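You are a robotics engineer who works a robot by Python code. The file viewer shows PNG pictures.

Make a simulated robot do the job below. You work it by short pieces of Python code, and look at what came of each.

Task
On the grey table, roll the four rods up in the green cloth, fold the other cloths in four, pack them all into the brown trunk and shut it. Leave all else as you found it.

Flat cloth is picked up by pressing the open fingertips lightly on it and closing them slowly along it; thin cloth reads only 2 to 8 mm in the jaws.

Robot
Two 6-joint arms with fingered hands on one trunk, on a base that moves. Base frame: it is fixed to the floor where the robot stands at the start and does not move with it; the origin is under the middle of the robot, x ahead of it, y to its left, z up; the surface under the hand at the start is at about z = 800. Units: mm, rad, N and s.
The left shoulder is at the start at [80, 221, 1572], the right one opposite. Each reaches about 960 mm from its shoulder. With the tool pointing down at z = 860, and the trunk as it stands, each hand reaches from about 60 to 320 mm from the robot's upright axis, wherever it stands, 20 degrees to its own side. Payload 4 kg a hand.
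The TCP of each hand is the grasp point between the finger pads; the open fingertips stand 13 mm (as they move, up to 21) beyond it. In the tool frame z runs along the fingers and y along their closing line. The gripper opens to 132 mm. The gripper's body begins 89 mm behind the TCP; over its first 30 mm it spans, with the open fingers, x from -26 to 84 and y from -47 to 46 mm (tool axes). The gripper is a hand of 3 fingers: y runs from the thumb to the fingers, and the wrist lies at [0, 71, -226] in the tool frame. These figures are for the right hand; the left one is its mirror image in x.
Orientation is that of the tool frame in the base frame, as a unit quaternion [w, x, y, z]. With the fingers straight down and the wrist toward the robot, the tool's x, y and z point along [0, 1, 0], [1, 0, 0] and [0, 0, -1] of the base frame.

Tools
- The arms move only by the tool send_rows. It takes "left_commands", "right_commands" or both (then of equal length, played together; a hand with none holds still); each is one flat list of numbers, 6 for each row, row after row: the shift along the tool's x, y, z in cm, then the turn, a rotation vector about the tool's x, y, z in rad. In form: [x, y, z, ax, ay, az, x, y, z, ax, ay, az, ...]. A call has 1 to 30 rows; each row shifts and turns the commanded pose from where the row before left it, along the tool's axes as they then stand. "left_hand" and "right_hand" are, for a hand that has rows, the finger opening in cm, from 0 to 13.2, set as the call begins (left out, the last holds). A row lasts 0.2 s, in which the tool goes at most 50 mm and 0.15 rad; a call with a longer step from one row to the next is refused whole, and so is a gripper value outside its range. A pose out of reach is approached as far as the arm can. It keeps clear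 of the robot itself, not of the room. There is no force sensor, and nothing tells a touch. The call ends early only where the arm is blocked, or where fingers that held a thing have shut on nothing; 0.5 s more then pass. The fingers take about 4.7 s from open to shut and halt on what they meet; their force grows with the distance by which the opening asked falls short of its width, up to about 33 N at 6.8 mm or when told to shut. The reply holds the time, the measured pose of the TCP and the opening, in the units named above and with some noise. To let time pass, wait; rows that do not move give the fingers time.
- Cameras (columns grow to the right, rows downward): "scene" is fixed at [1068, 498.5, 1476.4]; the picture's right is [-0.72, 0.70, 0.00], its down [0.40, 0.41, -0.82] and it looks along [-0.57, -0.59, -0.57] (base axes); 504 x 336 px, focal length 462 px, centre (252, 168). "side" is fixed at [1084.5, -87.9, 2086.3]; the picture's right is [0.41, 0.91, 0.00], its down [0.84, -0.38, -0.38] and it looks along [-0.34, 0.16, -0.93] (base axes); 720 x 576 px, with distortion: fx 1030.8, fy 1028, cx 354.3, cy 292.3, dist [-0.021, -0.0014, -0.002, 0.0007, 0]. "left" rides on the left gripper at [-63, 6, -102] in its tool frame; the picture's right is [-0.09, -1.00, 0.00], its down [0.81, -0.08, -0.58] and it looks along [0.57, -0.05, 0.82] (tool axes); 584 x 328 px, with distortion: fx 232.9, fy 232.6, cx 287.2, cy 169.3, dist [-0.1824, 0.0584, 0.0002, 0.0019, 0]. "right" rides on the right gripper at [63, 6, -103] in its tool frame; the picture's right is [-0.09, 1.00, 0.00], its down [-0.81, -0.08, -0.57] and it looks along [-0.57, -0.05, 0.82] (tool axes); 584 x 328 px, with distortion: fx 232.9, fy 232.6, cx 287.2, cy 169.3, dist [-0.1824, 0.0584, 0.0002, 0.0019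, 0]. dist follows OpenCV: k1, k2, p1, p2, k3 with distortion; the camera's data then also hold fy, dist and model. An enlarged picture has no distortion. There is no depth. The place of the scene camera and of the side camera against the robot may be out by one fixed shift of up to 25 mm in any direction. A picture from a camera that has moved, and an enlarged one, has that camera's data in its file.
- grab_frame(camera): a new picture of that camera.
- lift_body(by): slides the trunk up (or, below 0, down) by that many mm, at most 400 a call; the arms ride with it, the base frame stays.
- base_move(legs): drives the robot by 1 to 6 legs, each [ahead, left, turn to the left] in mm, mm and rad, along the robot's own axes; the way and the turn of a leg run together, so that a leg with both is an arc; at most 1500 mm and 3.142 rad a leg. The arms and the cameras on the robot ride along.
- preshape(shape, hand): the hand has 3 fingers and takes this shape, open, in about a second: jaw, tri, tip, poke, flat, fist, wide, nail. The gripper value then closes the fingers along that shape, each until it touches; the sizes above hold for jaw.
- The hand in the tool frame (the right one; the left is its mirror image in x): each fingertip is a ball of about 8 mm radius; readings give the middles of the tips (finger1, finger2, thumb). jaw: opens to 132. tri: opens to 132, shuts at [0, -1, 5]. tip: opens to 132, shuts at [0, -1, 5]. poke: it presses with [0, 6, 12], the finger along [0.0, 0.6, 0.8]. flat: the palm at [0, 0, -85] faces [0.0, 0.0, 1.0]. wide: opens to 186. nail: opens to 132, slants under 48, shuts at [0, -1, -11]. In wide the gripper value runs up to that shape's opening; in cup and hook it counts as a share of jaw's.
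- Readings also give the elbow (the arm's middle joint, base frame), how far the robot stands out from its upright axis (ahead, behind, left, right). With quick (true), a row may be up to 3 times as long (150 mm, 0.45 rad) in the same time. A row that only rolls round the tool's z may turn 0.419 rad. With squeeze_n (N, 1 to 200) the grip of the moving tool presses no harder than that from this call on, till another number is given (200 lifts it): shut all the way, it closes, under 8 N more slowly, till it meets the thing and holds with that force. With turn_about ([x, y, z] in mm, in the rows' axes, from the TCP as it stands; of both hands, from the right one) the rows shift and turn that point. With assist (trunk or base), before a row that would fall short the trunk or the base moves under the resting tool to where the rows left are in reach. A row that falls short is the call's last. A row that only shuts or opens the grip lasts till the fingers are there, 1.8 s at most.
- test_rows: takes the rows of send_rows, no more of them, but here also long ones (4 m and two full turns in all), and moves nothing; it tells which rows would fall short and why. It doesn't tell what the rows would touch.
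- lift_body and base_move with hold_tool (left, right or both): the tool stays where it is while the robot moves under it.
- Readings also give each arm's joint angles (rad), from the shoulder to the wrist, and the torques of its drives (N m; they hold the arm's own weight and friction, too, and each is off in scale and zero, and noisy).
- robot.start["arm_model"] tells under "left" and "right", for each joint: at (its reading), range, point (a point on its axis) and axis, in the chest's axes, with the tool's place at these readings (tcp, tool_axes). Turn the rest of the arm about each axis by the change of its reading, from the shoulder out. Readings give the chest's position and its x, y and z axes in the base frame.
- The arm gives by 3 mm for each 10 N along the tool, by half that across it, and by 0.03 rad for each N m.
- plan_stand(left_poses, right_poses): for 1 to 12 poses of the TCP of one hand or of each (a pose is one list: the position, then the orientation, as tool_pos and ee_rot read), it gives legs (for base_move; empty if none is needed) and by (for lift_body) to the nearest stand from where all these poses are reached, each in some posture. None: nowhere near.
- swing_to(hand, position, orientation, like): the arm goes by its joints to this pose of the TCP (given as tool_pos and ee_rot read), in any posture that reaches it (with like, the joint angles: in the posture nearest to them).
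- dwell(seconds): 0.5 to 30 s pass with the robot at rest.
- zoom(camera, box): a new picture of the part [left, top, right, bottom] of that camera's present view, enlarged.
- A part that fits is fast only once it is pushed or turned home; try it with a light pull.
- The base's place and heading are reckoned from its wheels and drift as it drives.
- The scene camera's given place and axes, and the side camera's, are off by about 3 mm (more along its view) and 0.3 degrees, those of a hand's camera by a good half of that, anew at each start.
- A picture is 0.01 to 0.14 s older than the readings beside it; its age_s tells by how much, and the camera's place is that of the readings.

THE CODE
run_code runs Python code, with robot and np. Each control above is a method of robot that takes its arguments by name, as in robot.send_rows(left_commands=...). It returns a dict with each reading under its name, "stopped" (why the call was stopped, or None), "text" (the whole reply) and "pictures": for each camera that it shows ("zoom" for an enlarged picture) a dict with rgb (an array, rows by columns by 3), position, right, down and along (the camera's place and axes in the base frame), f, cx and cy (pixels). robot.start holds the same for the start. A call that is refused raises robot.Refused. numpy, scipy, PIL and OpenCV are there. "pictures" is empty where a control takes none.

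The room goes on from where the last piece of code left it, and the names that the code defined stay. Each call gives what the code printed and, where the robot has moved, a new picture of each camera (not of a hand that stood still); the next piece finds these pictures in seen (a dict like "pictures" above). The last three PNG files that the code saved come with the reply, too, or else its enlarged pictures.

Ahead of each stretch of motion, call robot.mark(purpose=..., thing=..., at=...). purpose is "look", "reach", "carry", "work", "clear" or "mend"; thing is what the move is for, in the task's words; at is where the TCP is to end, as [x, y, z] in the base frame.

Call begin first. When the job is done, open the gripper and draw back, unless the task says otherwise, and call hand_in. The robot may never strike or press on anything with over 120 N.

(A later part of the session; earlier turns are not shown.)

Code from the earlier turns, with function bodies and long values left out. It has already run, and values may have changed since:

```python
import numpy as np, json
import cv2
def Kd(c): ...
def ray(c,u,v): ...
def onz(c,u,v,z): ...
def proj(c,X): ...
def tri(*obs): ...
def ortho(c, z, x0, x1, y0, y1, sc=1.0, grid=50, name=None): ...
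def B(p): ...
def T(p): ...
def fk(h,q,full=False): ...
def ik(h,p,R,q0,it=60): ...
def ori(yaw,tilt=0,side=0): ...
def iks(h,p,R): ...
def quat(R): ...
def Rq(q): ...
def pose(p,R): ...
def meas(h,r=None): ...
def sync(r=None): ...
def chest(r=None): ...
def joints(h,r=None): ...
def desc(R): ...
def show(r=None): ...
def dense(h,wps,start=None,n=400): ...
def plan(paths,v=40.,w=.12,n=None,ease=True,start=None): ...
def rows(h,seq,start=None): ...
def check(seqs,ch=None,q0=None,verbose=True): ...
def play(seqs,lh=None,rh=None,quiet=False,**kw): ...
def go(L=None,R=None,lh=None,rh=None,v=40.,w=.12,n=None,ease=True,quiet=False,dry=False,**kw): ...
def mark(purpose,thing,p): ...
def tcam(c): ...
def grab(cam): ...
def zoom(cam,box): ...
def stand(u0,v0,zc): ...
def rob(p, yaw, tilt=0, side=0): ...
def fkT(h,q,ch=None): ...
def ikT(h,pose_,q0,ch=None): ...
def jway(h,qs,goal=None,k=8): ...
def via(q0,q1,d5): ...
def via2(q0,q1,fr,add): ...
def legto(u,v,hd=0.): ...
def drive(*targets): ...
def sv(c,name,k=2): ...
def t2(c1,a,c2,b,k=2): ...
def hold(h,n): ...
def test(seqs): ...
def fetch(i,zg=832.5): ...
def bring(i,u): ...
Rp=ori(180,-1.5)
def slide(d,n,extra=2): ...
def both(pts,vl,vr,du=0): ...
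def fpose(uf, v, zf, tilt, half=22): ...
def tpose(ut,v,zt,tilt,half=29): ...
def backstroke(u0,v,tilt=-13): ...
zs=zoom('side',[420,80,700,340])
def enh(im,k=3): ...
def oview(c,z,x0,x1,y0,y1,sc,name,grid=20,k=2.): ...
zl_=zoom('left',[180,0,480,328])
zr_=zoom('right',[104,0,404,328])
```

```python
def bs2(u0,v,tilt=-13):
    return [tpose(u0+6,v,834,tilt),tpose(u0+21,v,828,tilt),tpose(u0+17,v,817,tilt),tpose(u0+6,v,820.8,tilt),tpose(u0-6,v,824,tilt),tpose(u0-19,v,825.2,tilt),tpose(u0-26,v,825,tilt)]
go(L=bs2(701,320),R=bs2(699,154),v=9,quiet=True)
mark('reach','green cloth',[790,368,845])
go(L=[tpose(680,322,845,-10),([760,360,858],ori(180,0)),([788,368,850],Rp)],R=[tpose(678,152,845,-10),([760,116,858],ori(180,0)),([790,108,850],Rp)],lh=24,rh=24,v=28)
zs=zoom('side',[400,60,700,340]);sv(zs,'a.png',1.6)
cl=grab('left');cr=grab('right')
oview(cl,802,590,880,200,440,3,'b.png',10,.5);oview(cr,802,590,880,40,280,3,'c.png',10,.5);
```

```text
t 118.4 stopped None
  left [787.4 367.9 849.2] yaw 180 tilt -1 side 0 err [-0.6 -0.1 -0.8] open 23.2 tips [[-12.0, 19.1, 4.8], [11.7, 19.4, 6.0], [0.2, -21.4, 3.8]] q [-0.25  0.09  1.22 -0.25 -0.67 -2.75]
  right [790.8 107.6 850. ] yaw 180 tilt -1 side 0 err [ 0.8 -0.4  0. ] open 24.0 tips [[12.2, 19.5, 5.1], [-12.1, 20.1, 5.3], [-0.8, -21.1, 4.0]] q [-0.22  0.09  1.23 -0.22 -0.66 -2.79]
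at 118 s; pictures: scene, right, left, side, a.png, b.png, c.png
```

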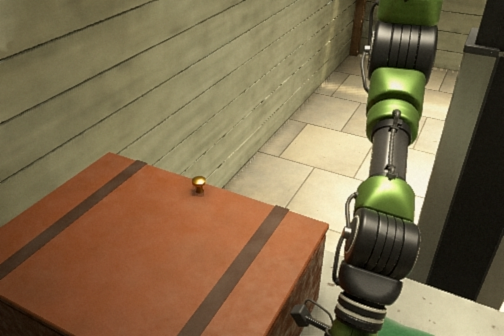

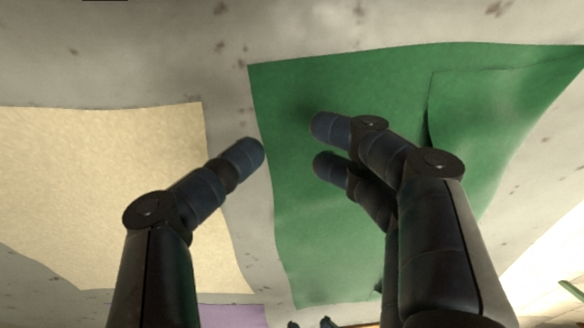

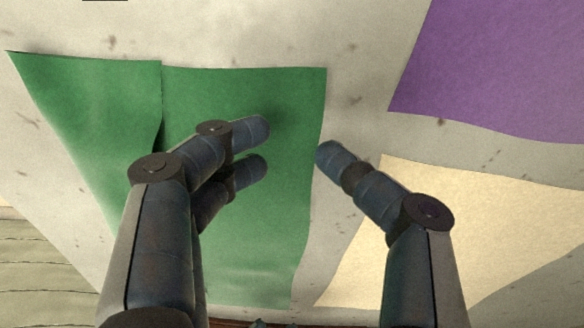

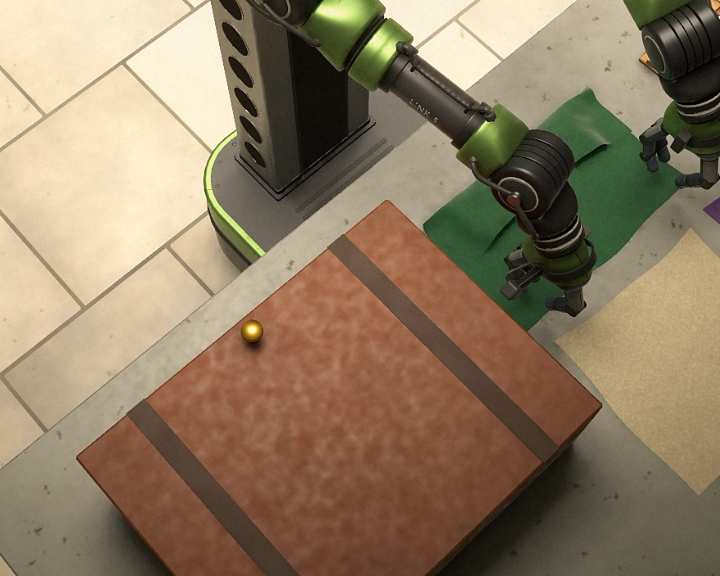

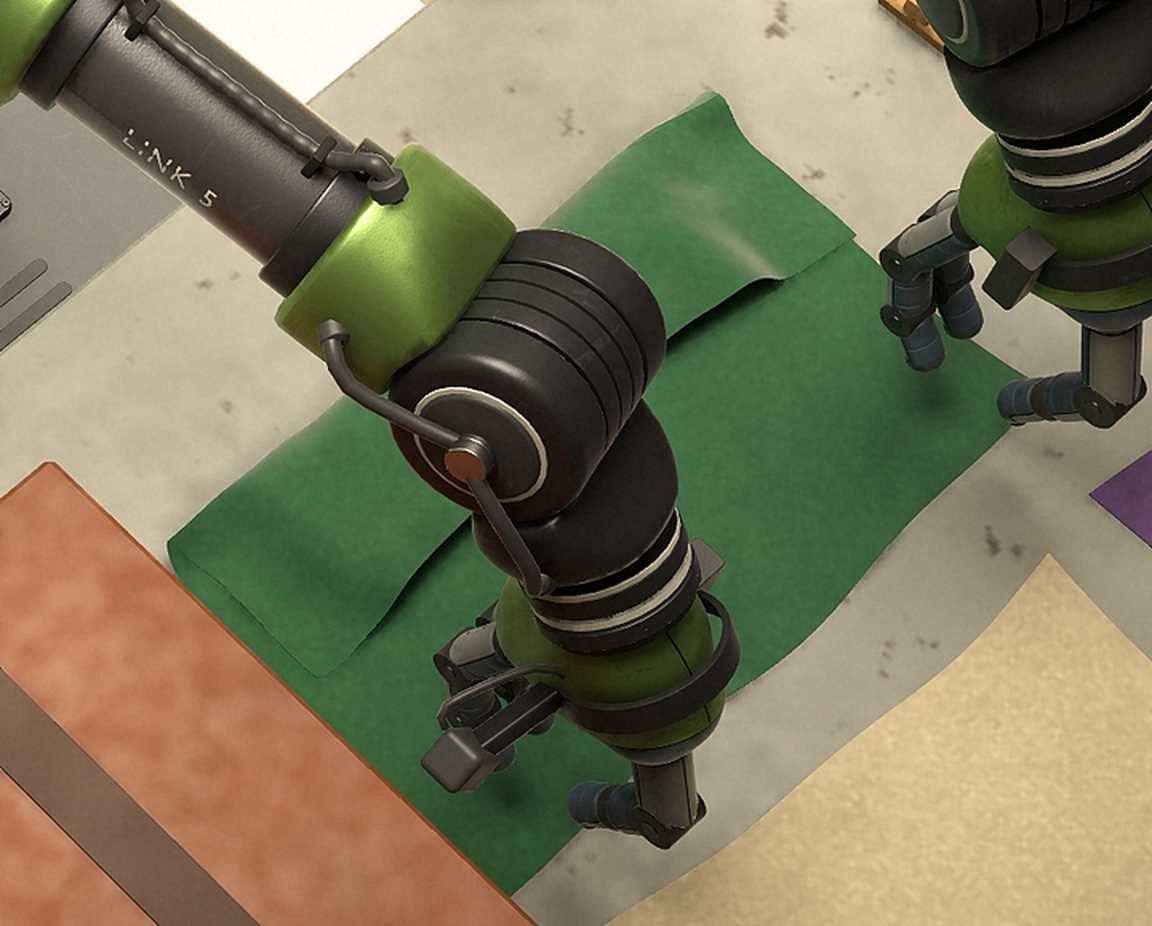

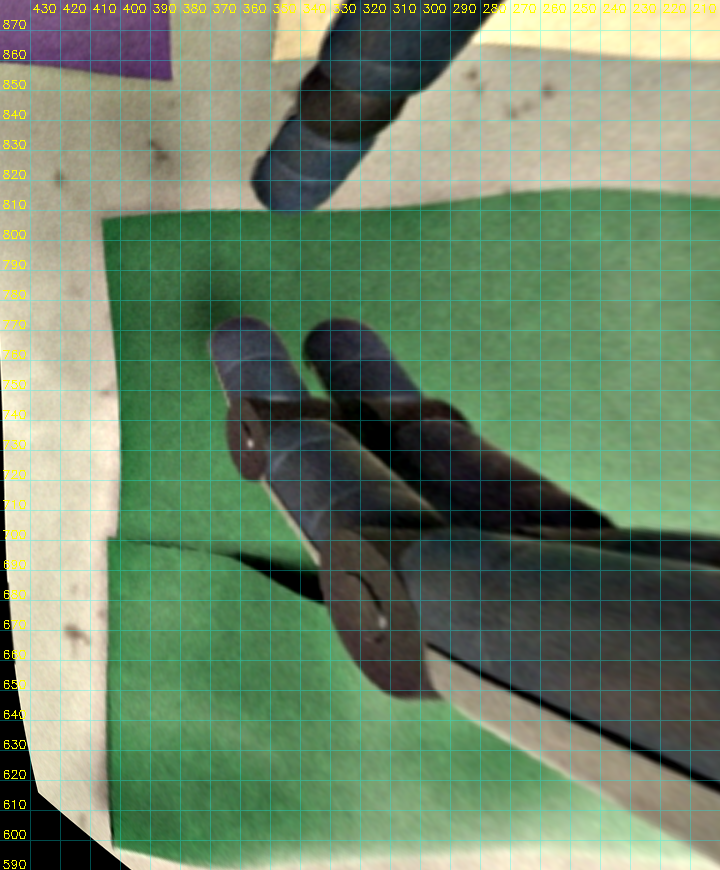

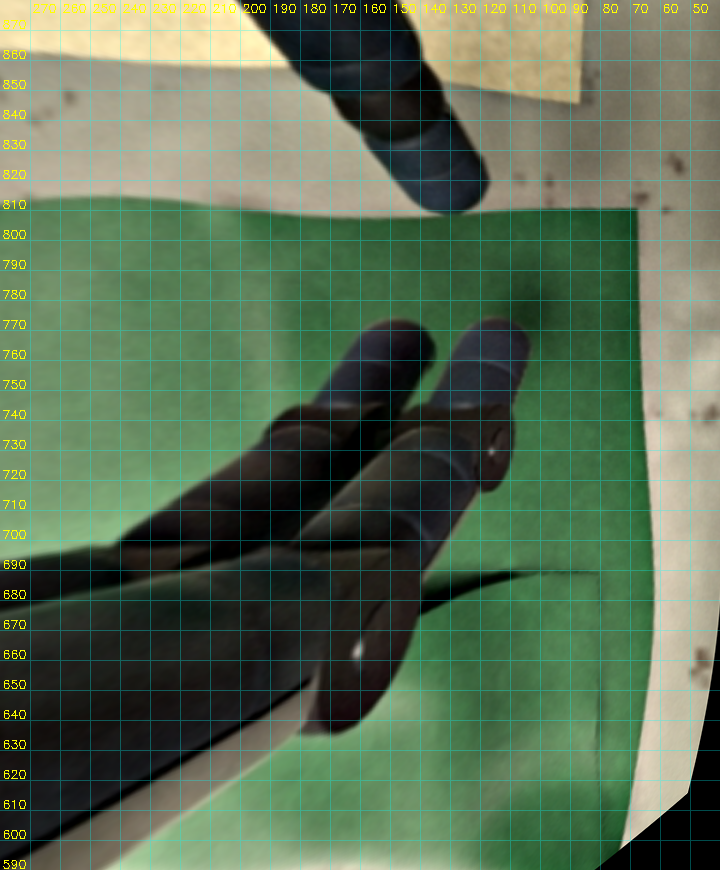

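```python
go(L=[([788.5,368,813],Rp)],R=[([787.5,108,813],Rp)],v=12)
mark('work','green cloth',[775,368,813])
play(slide({'left':[-12,0,0],'right':[-12,0,0]},4),lh=0,rh=0,squeeze_n=25)
sv(zoom('left',[220,50,380,220]),'a.png');sv(zoom('right',[210,50,370,220]),'b.png')
```

```text
t 120.2 stopped None
  left [788.6 368.2 814.6] yaw 180 tilt -1 side 0 err [0.1 0.2 1.6] open 24.0 tips [[-12.2, 20.3, 4.9], [12.4, 20.2, 4.5], [-0.1, -20.2, 3.5]] q [-0.25  0.15  1.04 -0.3  -0.54 -2.69]
  right [789.4 108.2 814.9] yaw 180 tilt -1 side -0 err [1.9 0.2 1.9] open 24.2 tips [[11.8, 19.4, 5.4], [-12.1, 20.1, 5.3], [0.0, -20.8, 4.3]] q [-0.22  0.13  1.05 -0.27 -0.53 -2.73]
t 122.1 stopped None
  left [777.5 367.1 815.1] yaw 180 tilt -1 side 0 err [ 1.  -0.9  2.1] open 0.0 tips [[-11.9, 4.0, 5.1], [12.1, 3.1, 5.8], [-0.3, -6.8, 3.6]] q [-0.26  0.11  1.09 -0.3  -0.55 -2.68]
  right [778.4 108.6 815.4] yaw 180 tilt -1 side -0 err [2.9 0.6 2.4] open 0.0 tips [[12.4, 6.4, 6.2], [-11.5, -2.2, 3.2], [-0.4, -6.7, 3.9]] q [-0.22  0.1   1.1  -0.28 -0.55 -2.72]
at 122 s; pictures: scene, right, left, side, a.png, b.png
```

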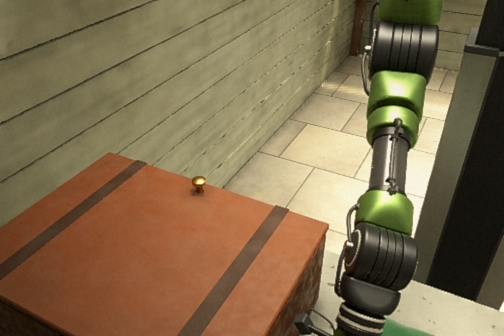

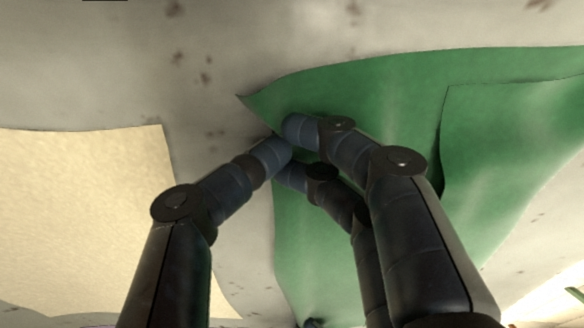

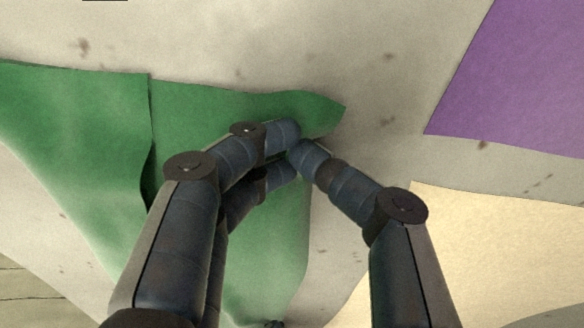

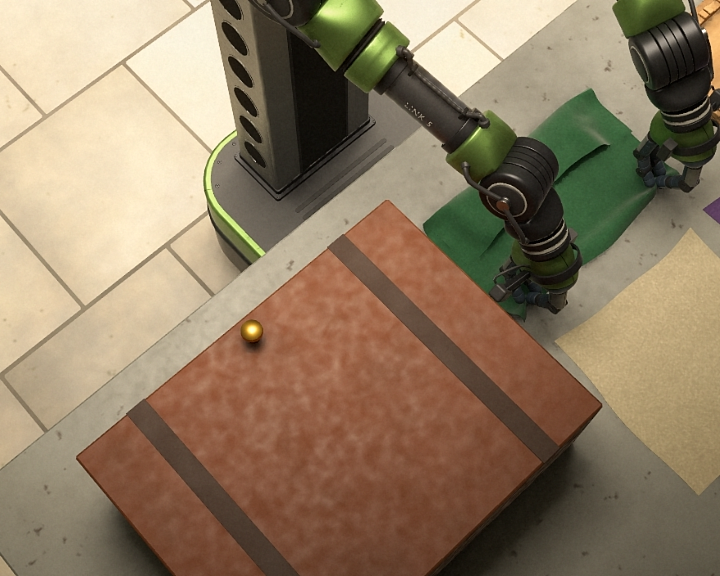

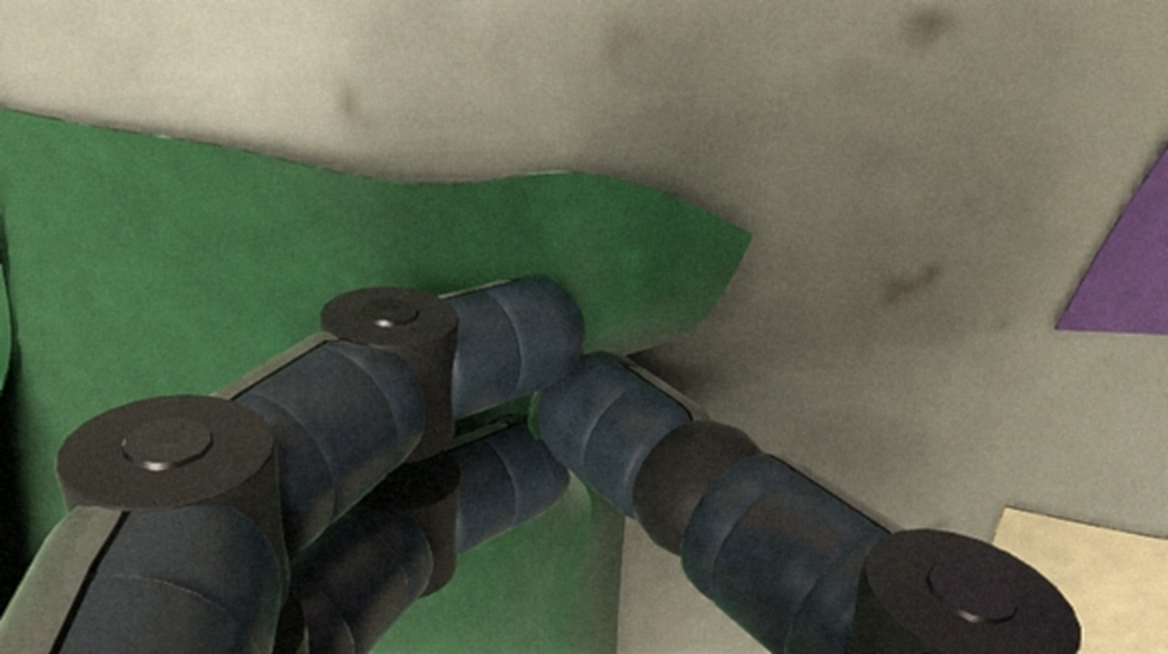

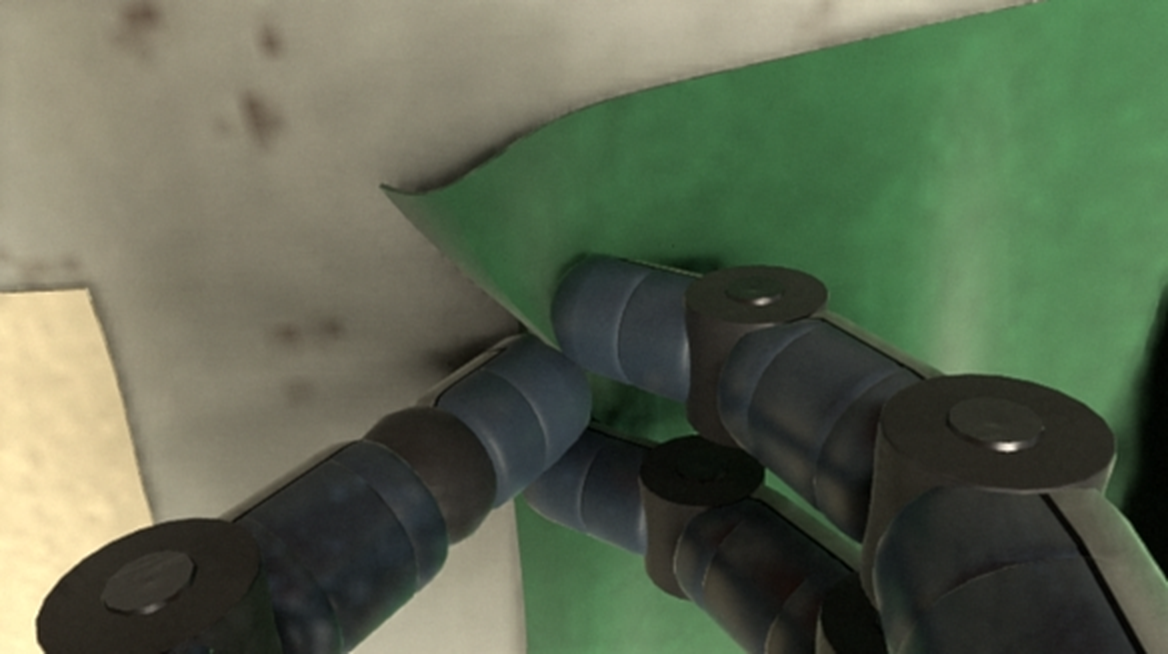

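```python
mark('work','green cloth',[590,368,825])
go(**both([(773,828),(762,850)],367,109,0),v=12)
sv(zoom('left',[150,20,430,260]),'a.png');sv(zoom('right',[150,20,430,260]),'b.png');sv(zoom('side',[420,80,720,360]),'c.png',1.6)
```

```text
t 123.8 stopped None
  left [760.7 367.2 848.3] yaw 180 tilt -1 side 0 err [-1.3  0.2 -1.7] open 0.0 tips [[-12.3, 3.3, 5.1], [12.1, 2.5, 5.1], [0.8, -6.6, 3.8]] q [-0.27  0.02  1.3  -0.26 -0.68 -2.73]
  right [763.2 109.  849.5] yaw 180 tilt -1 side 0 err [ 1.2 -0.  -0.5] open 0.0 tips [[12.4, 6.4, 6.2], [-11.5, -2.2, 3.2], [0.2, -5.3, 4.0]] q [-0.23  0.01  1.31 -0.24 -0.68 -2.77]
at 127 s; pictures: scene, right, left, side, a.png, b.png, c.png
```

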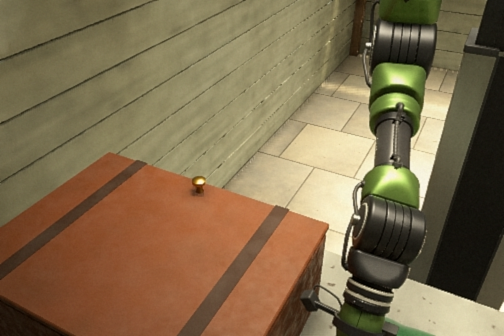

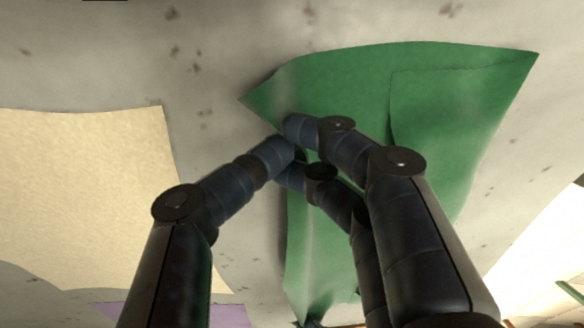

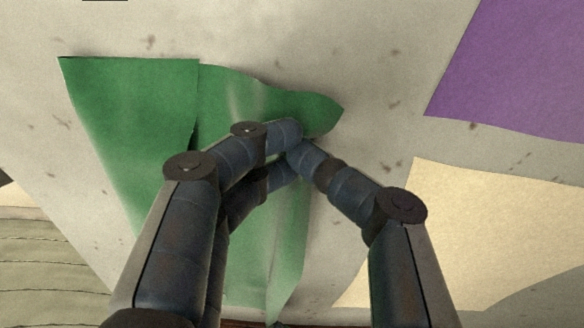

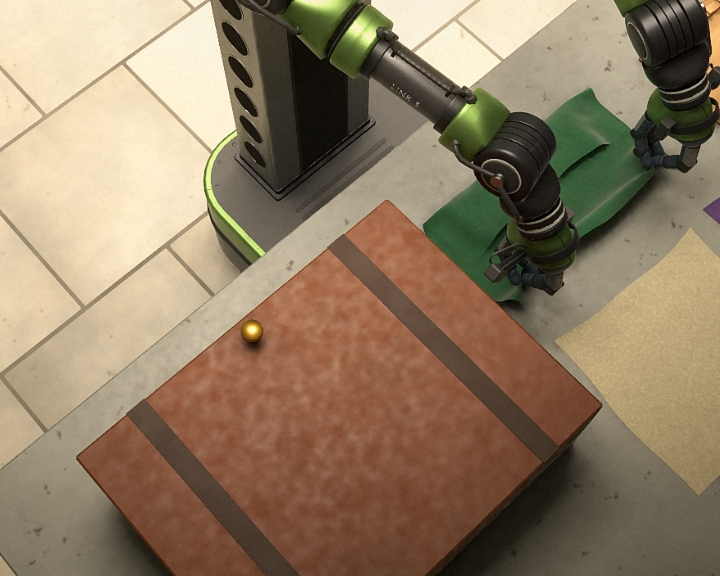

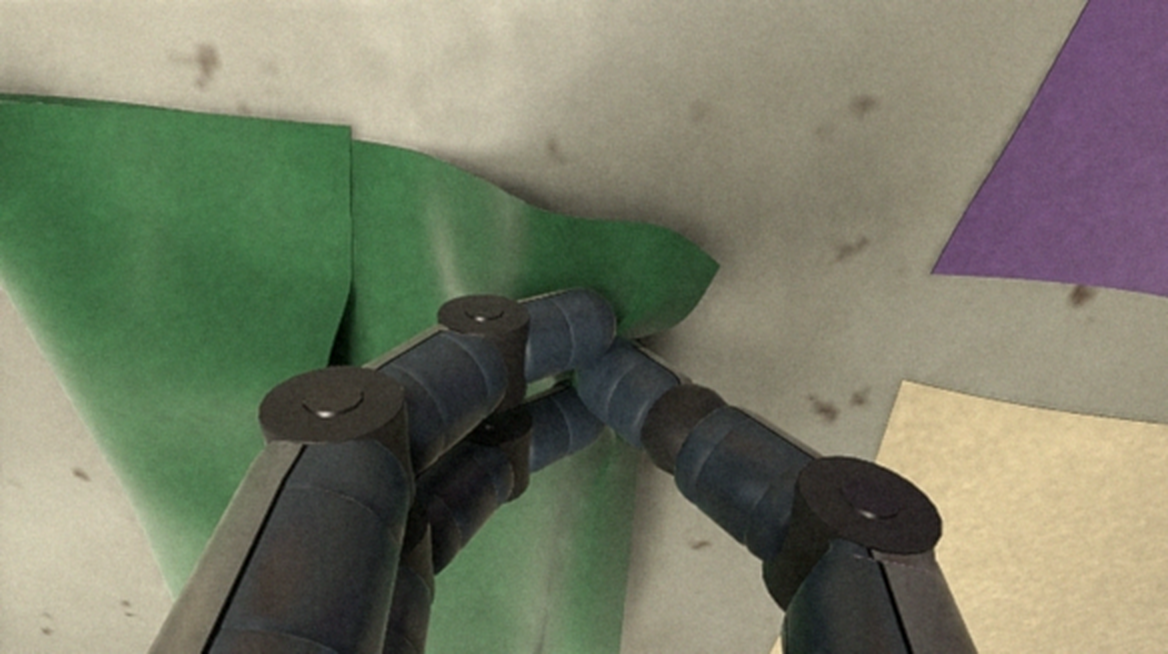

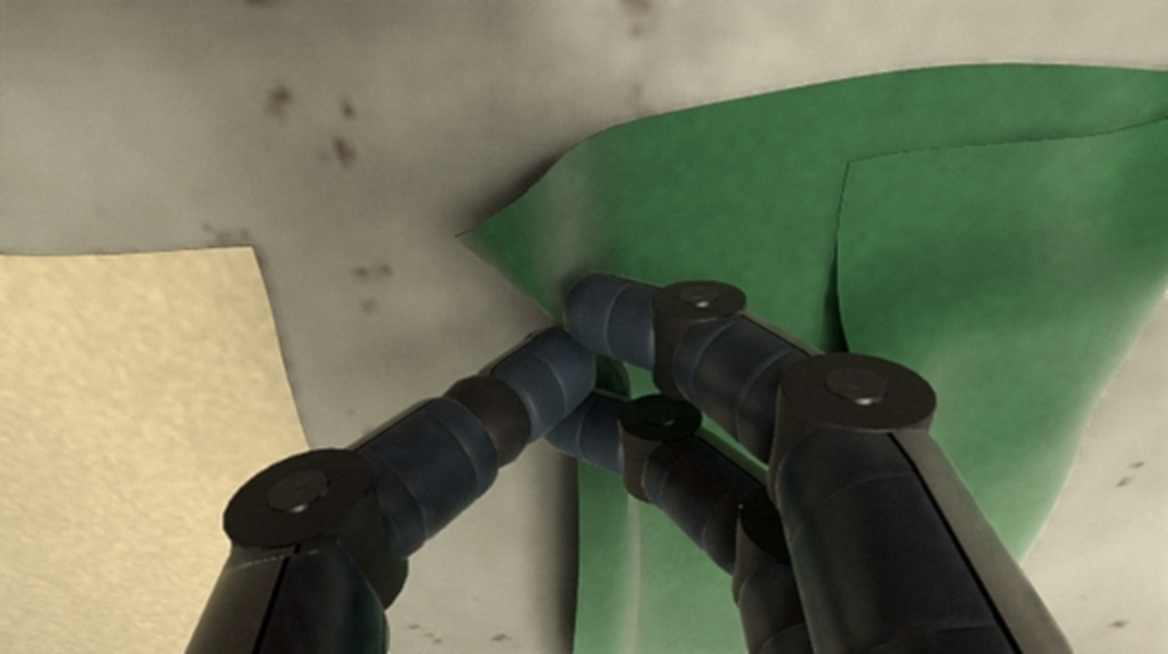

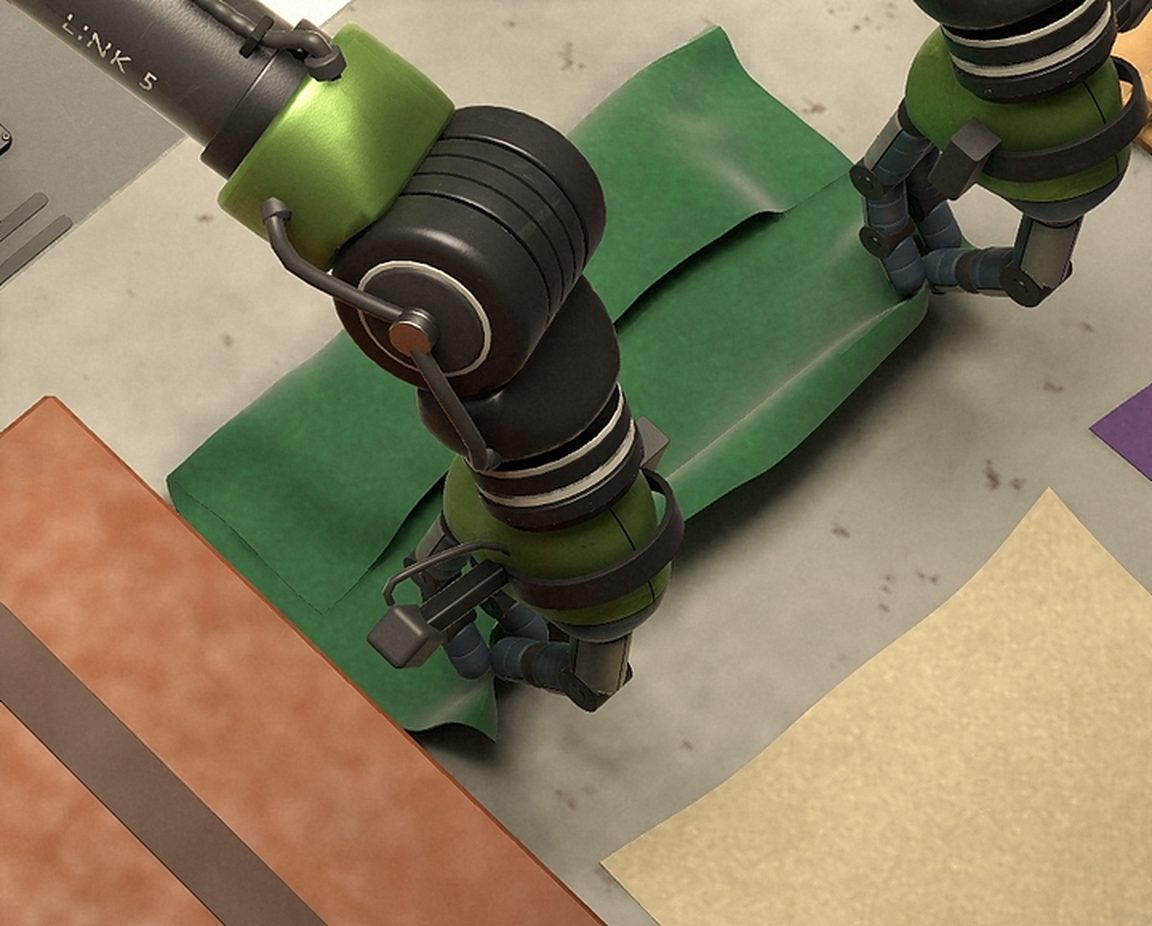

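```python
go(**both([(740,878),(708,900),(690,912)],367,109,0),v=13)
sv(zoom('left',[60,0,400,328]),'a.png');sv(zoom('right',[184,0,524,328]),'b.png');sv(zoom('side',[400,60,700,340]),'c.png',1.6)
```

```text
t 133.4 stopped None
  left [688.9 367.2 910.6] yaw 180 tilt -1 side 0 err [-1.1  0.2 -1.4] open 0.0 tips [[-12.3, 3.3, 5.1], [12.1, 2.5, 5.1], [0.8, -6.6, 3.8]] q [-0.34 -0.21  1.72 -0.26 -0.88 -2.71]
  right [689.9 109.2 911.5] yaw 180 tilt -1 side 0 err [-0.1  0.2 -0.5] open 0.0 tips [[12.4, 6.4, 6.2], [-11.5, -2.2, 3.2], [0.6, -6.1, 4.1]] q [-0.29 -0.22  1.73 -0.24 -0.87 -2.75]
at 136 s; pictures: scene, right, left, side, a.png, b.png, c.png
```

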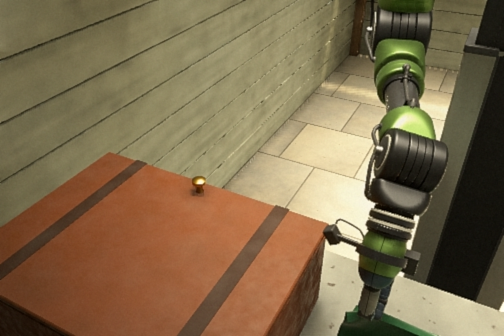

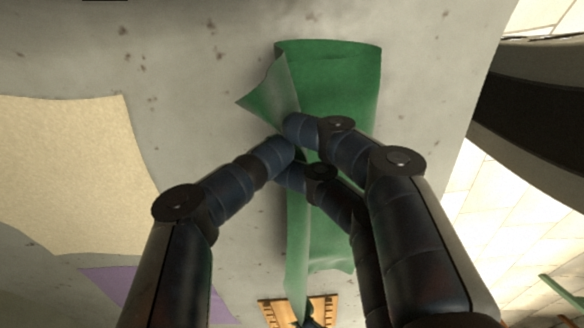

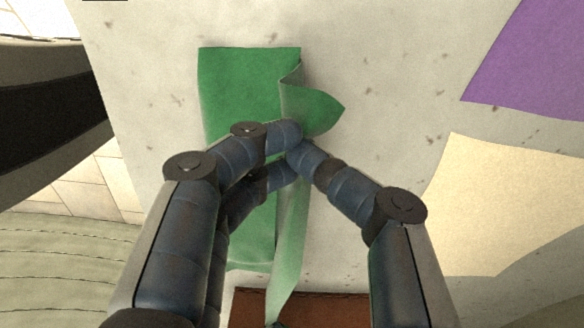

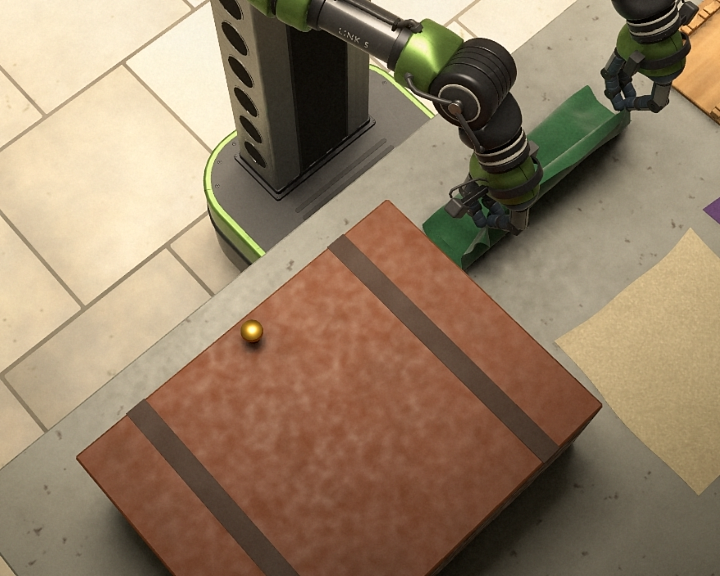

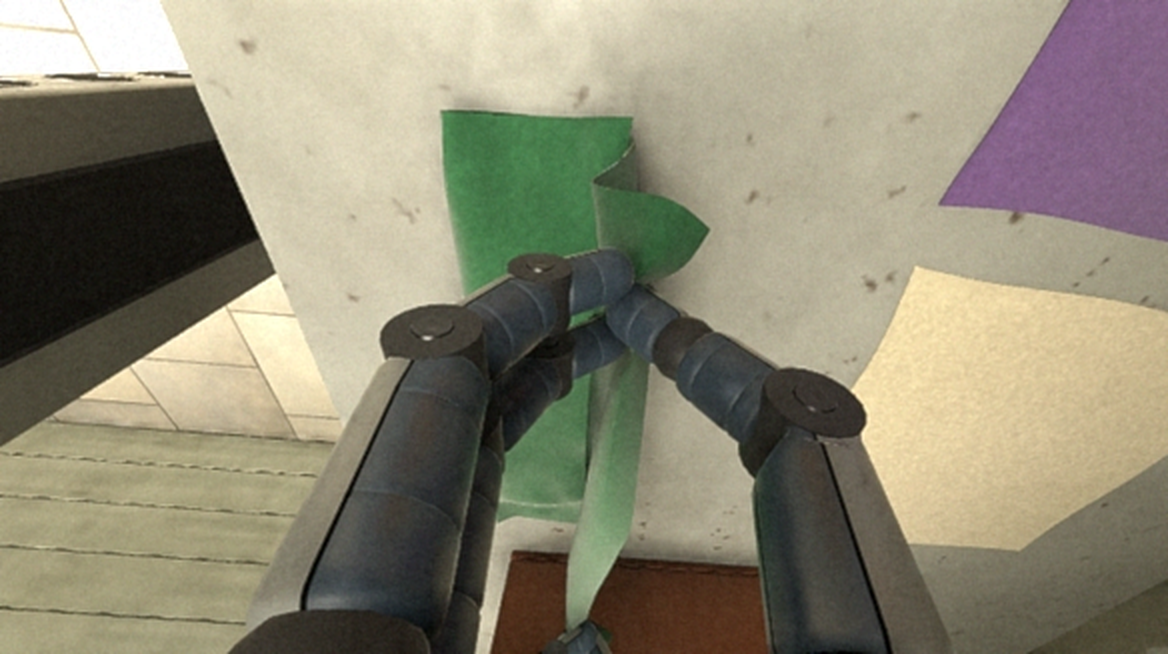

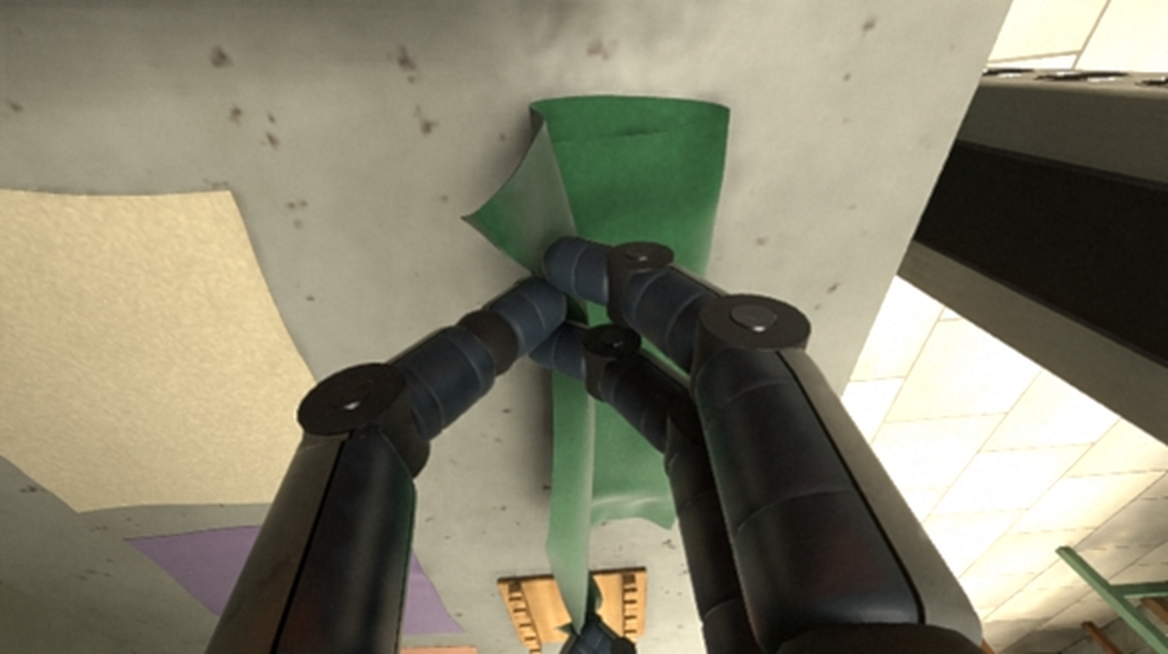

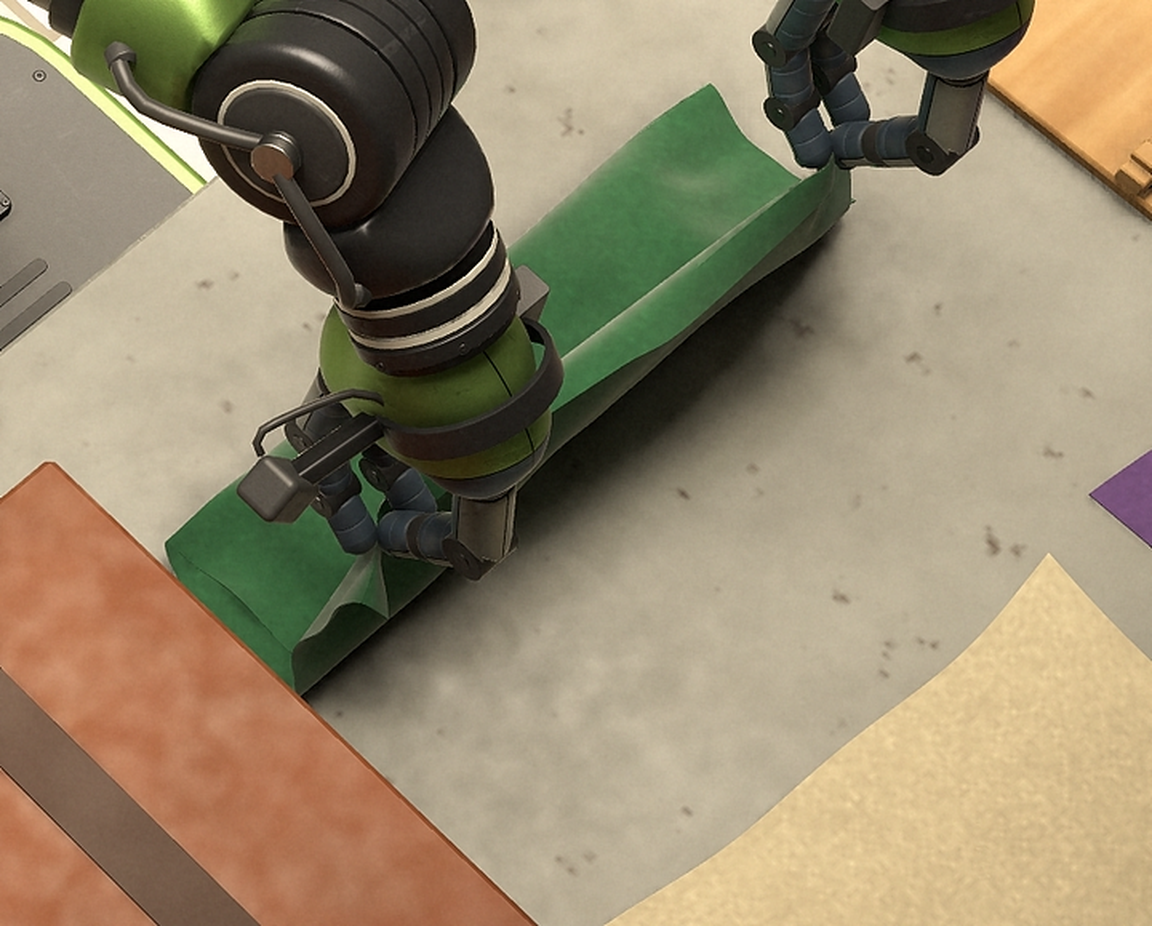

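```python
go(**both([(676,926),(662,938)],367,109,0),v=9)
cl=grab('left');cr=grab('right')
oview(cl,810,540,760,60,440,2.8,'a.png',10,.5);oview(cr,810,540,760,40,420,2.8,'b.png',10,.5);sv(zoom('side',[400,60,700,340]),'c.png',1.6)
```

```text
t 141.7 stopped None
  left [661.4 366.9 936.2] yaw 180 tilt -1 side 0 err [-0.6 -0.1 -1.8] open 0.0 tips [[-12.3, 3.3, 5.1], [12.1, 2.5, 5.1], [0.8, -6.6, 3.8]] q [-0.37 -0.28  1.86 -0.28 -0.95 -2.69]
  right [661.7 109.3 937.9] yaw 180 tilt -1 side 0 err [-0.3  0.3 -0.1] open 0.0 tips [[12.4, 6.4, 6.2], [-11.5, -2.2, 3.2], [0.6, -6.1, 4.1]] q [-0.32 -0.3   1.87 -0.25 -0.94 -2.73]
at 145 s; pictures: scene, right, left, side, a.png, b.png, c.png
```

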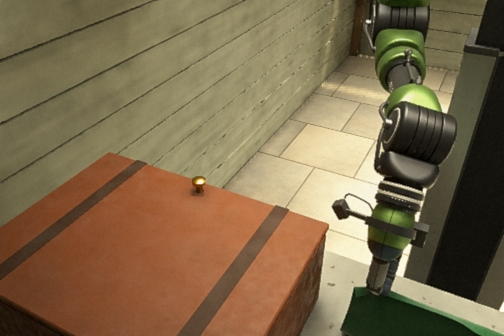

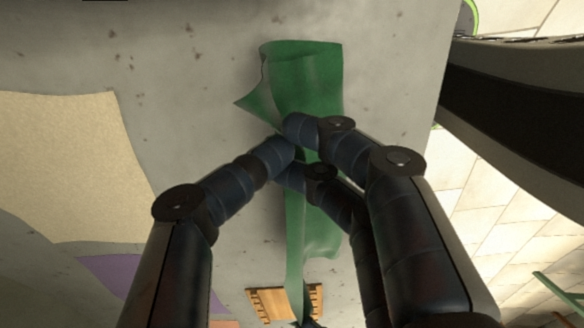

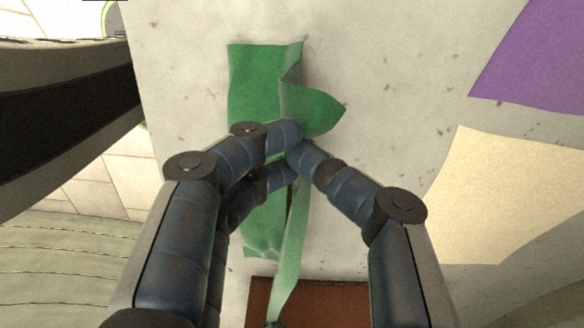

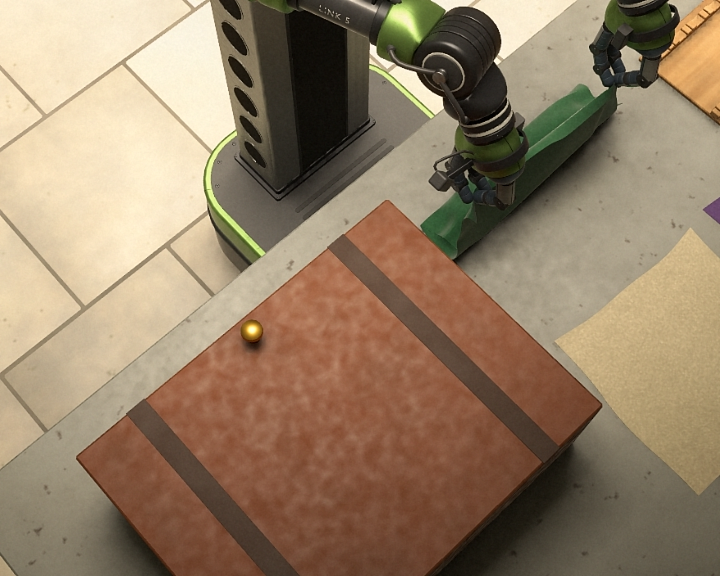

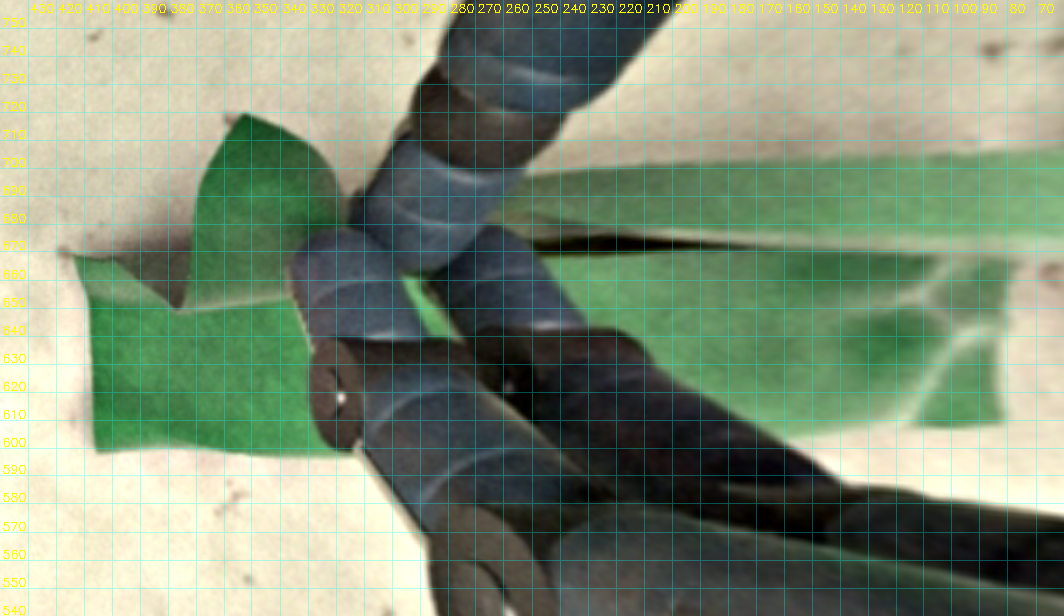

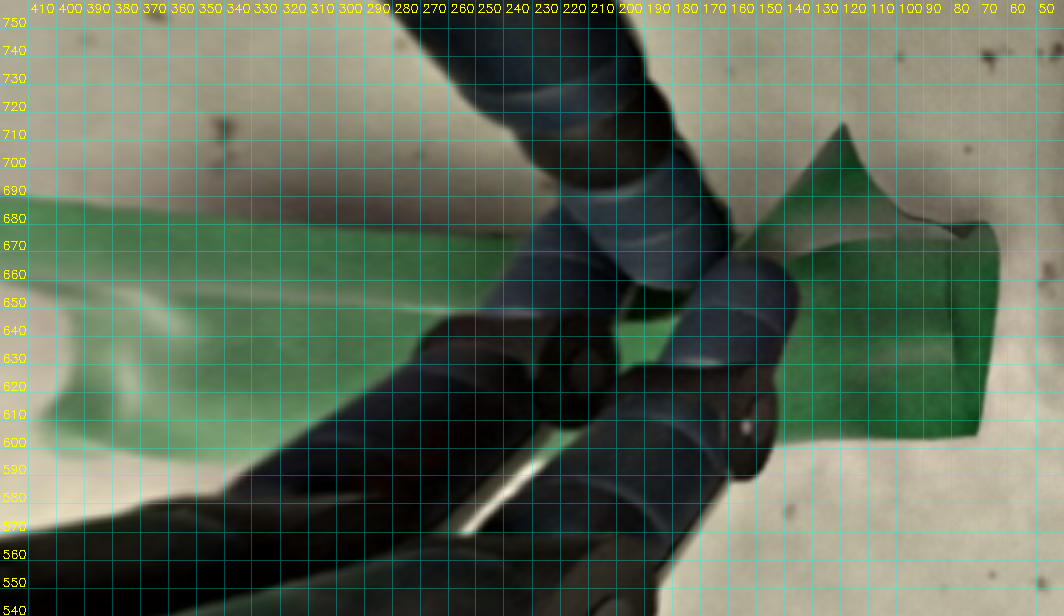

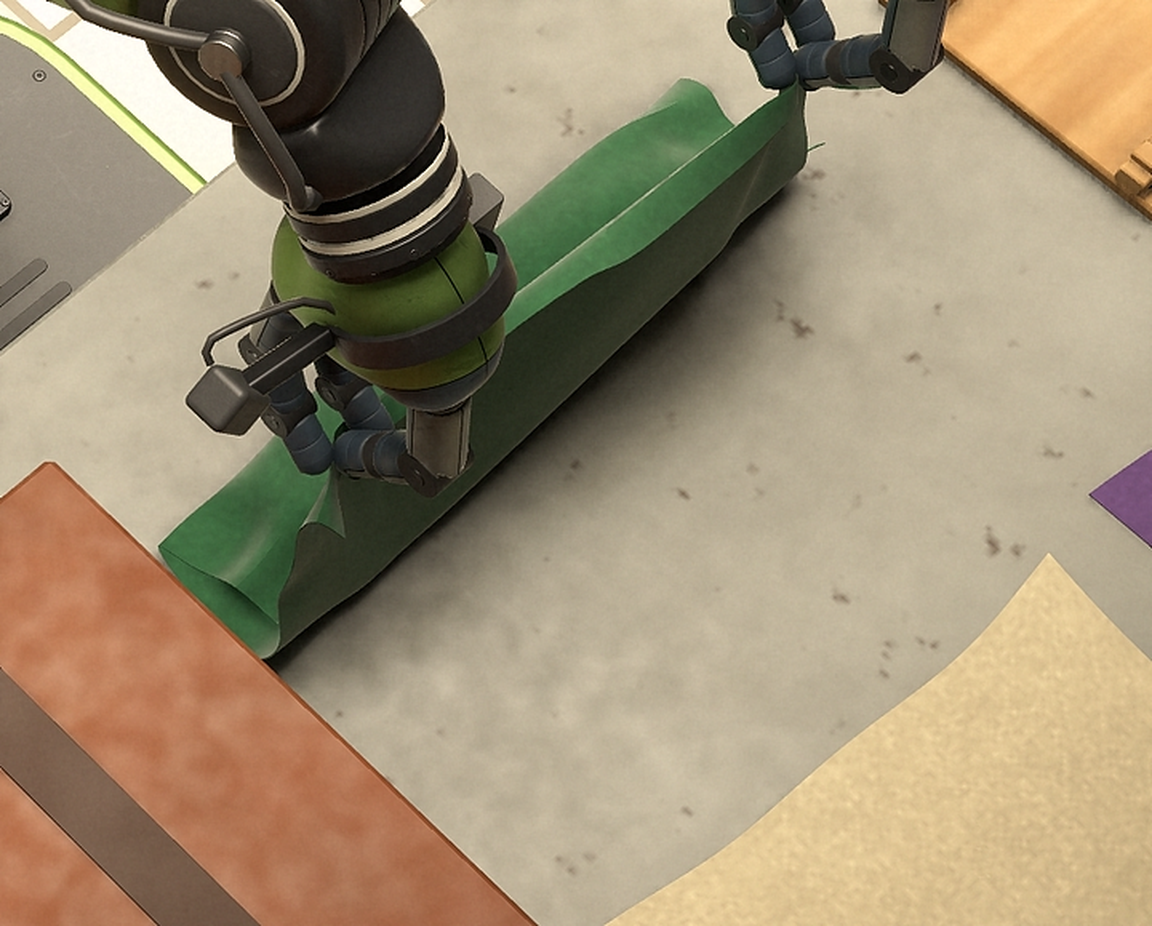

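```python
go(**both([(635,935),(605,923),(580,903),(563,878),(554,848),(554,821)],367,109,0),v=16)
cl=grab('left');cr=grab('right')
oview(cl,808,500,720,60,440,2.8,'a.png',10,.5);oview(cr,808,500,720,40,420,2.8,'b.png',10,.5);sv(zoom('side',[370,30,670,310]),'c.png',1.6)
```

```text
t 151.7 stopped None
  left [553.  367.4 820.4] yaw 180 tilt -1 side 0 err [-1.   0.4 -0.6] open 0.0 tips [[-12.3, 3.3, 5.1], [12.1, 2.5, 5.1], [0.8, -6.6, 3.8]] q [-0.59 -0.43  1.61 -0.58 -0.67 -2.19]
  right [553.8 108.9 820.9] yaw 180 tilt -1 side 0 err [-0.2 -0.1 -0.1] open 0.0 tips [[12.5, 5.6, 6.7], [-11.5, -2.2, 3.2], [0.6, -6.1, 4.1]] q [-0.52 -0.45  1.62 -0.56 -0.64 -2.25]
at 155 s; pictures: scene, right, left, side, a.png, b.png, c.png
```

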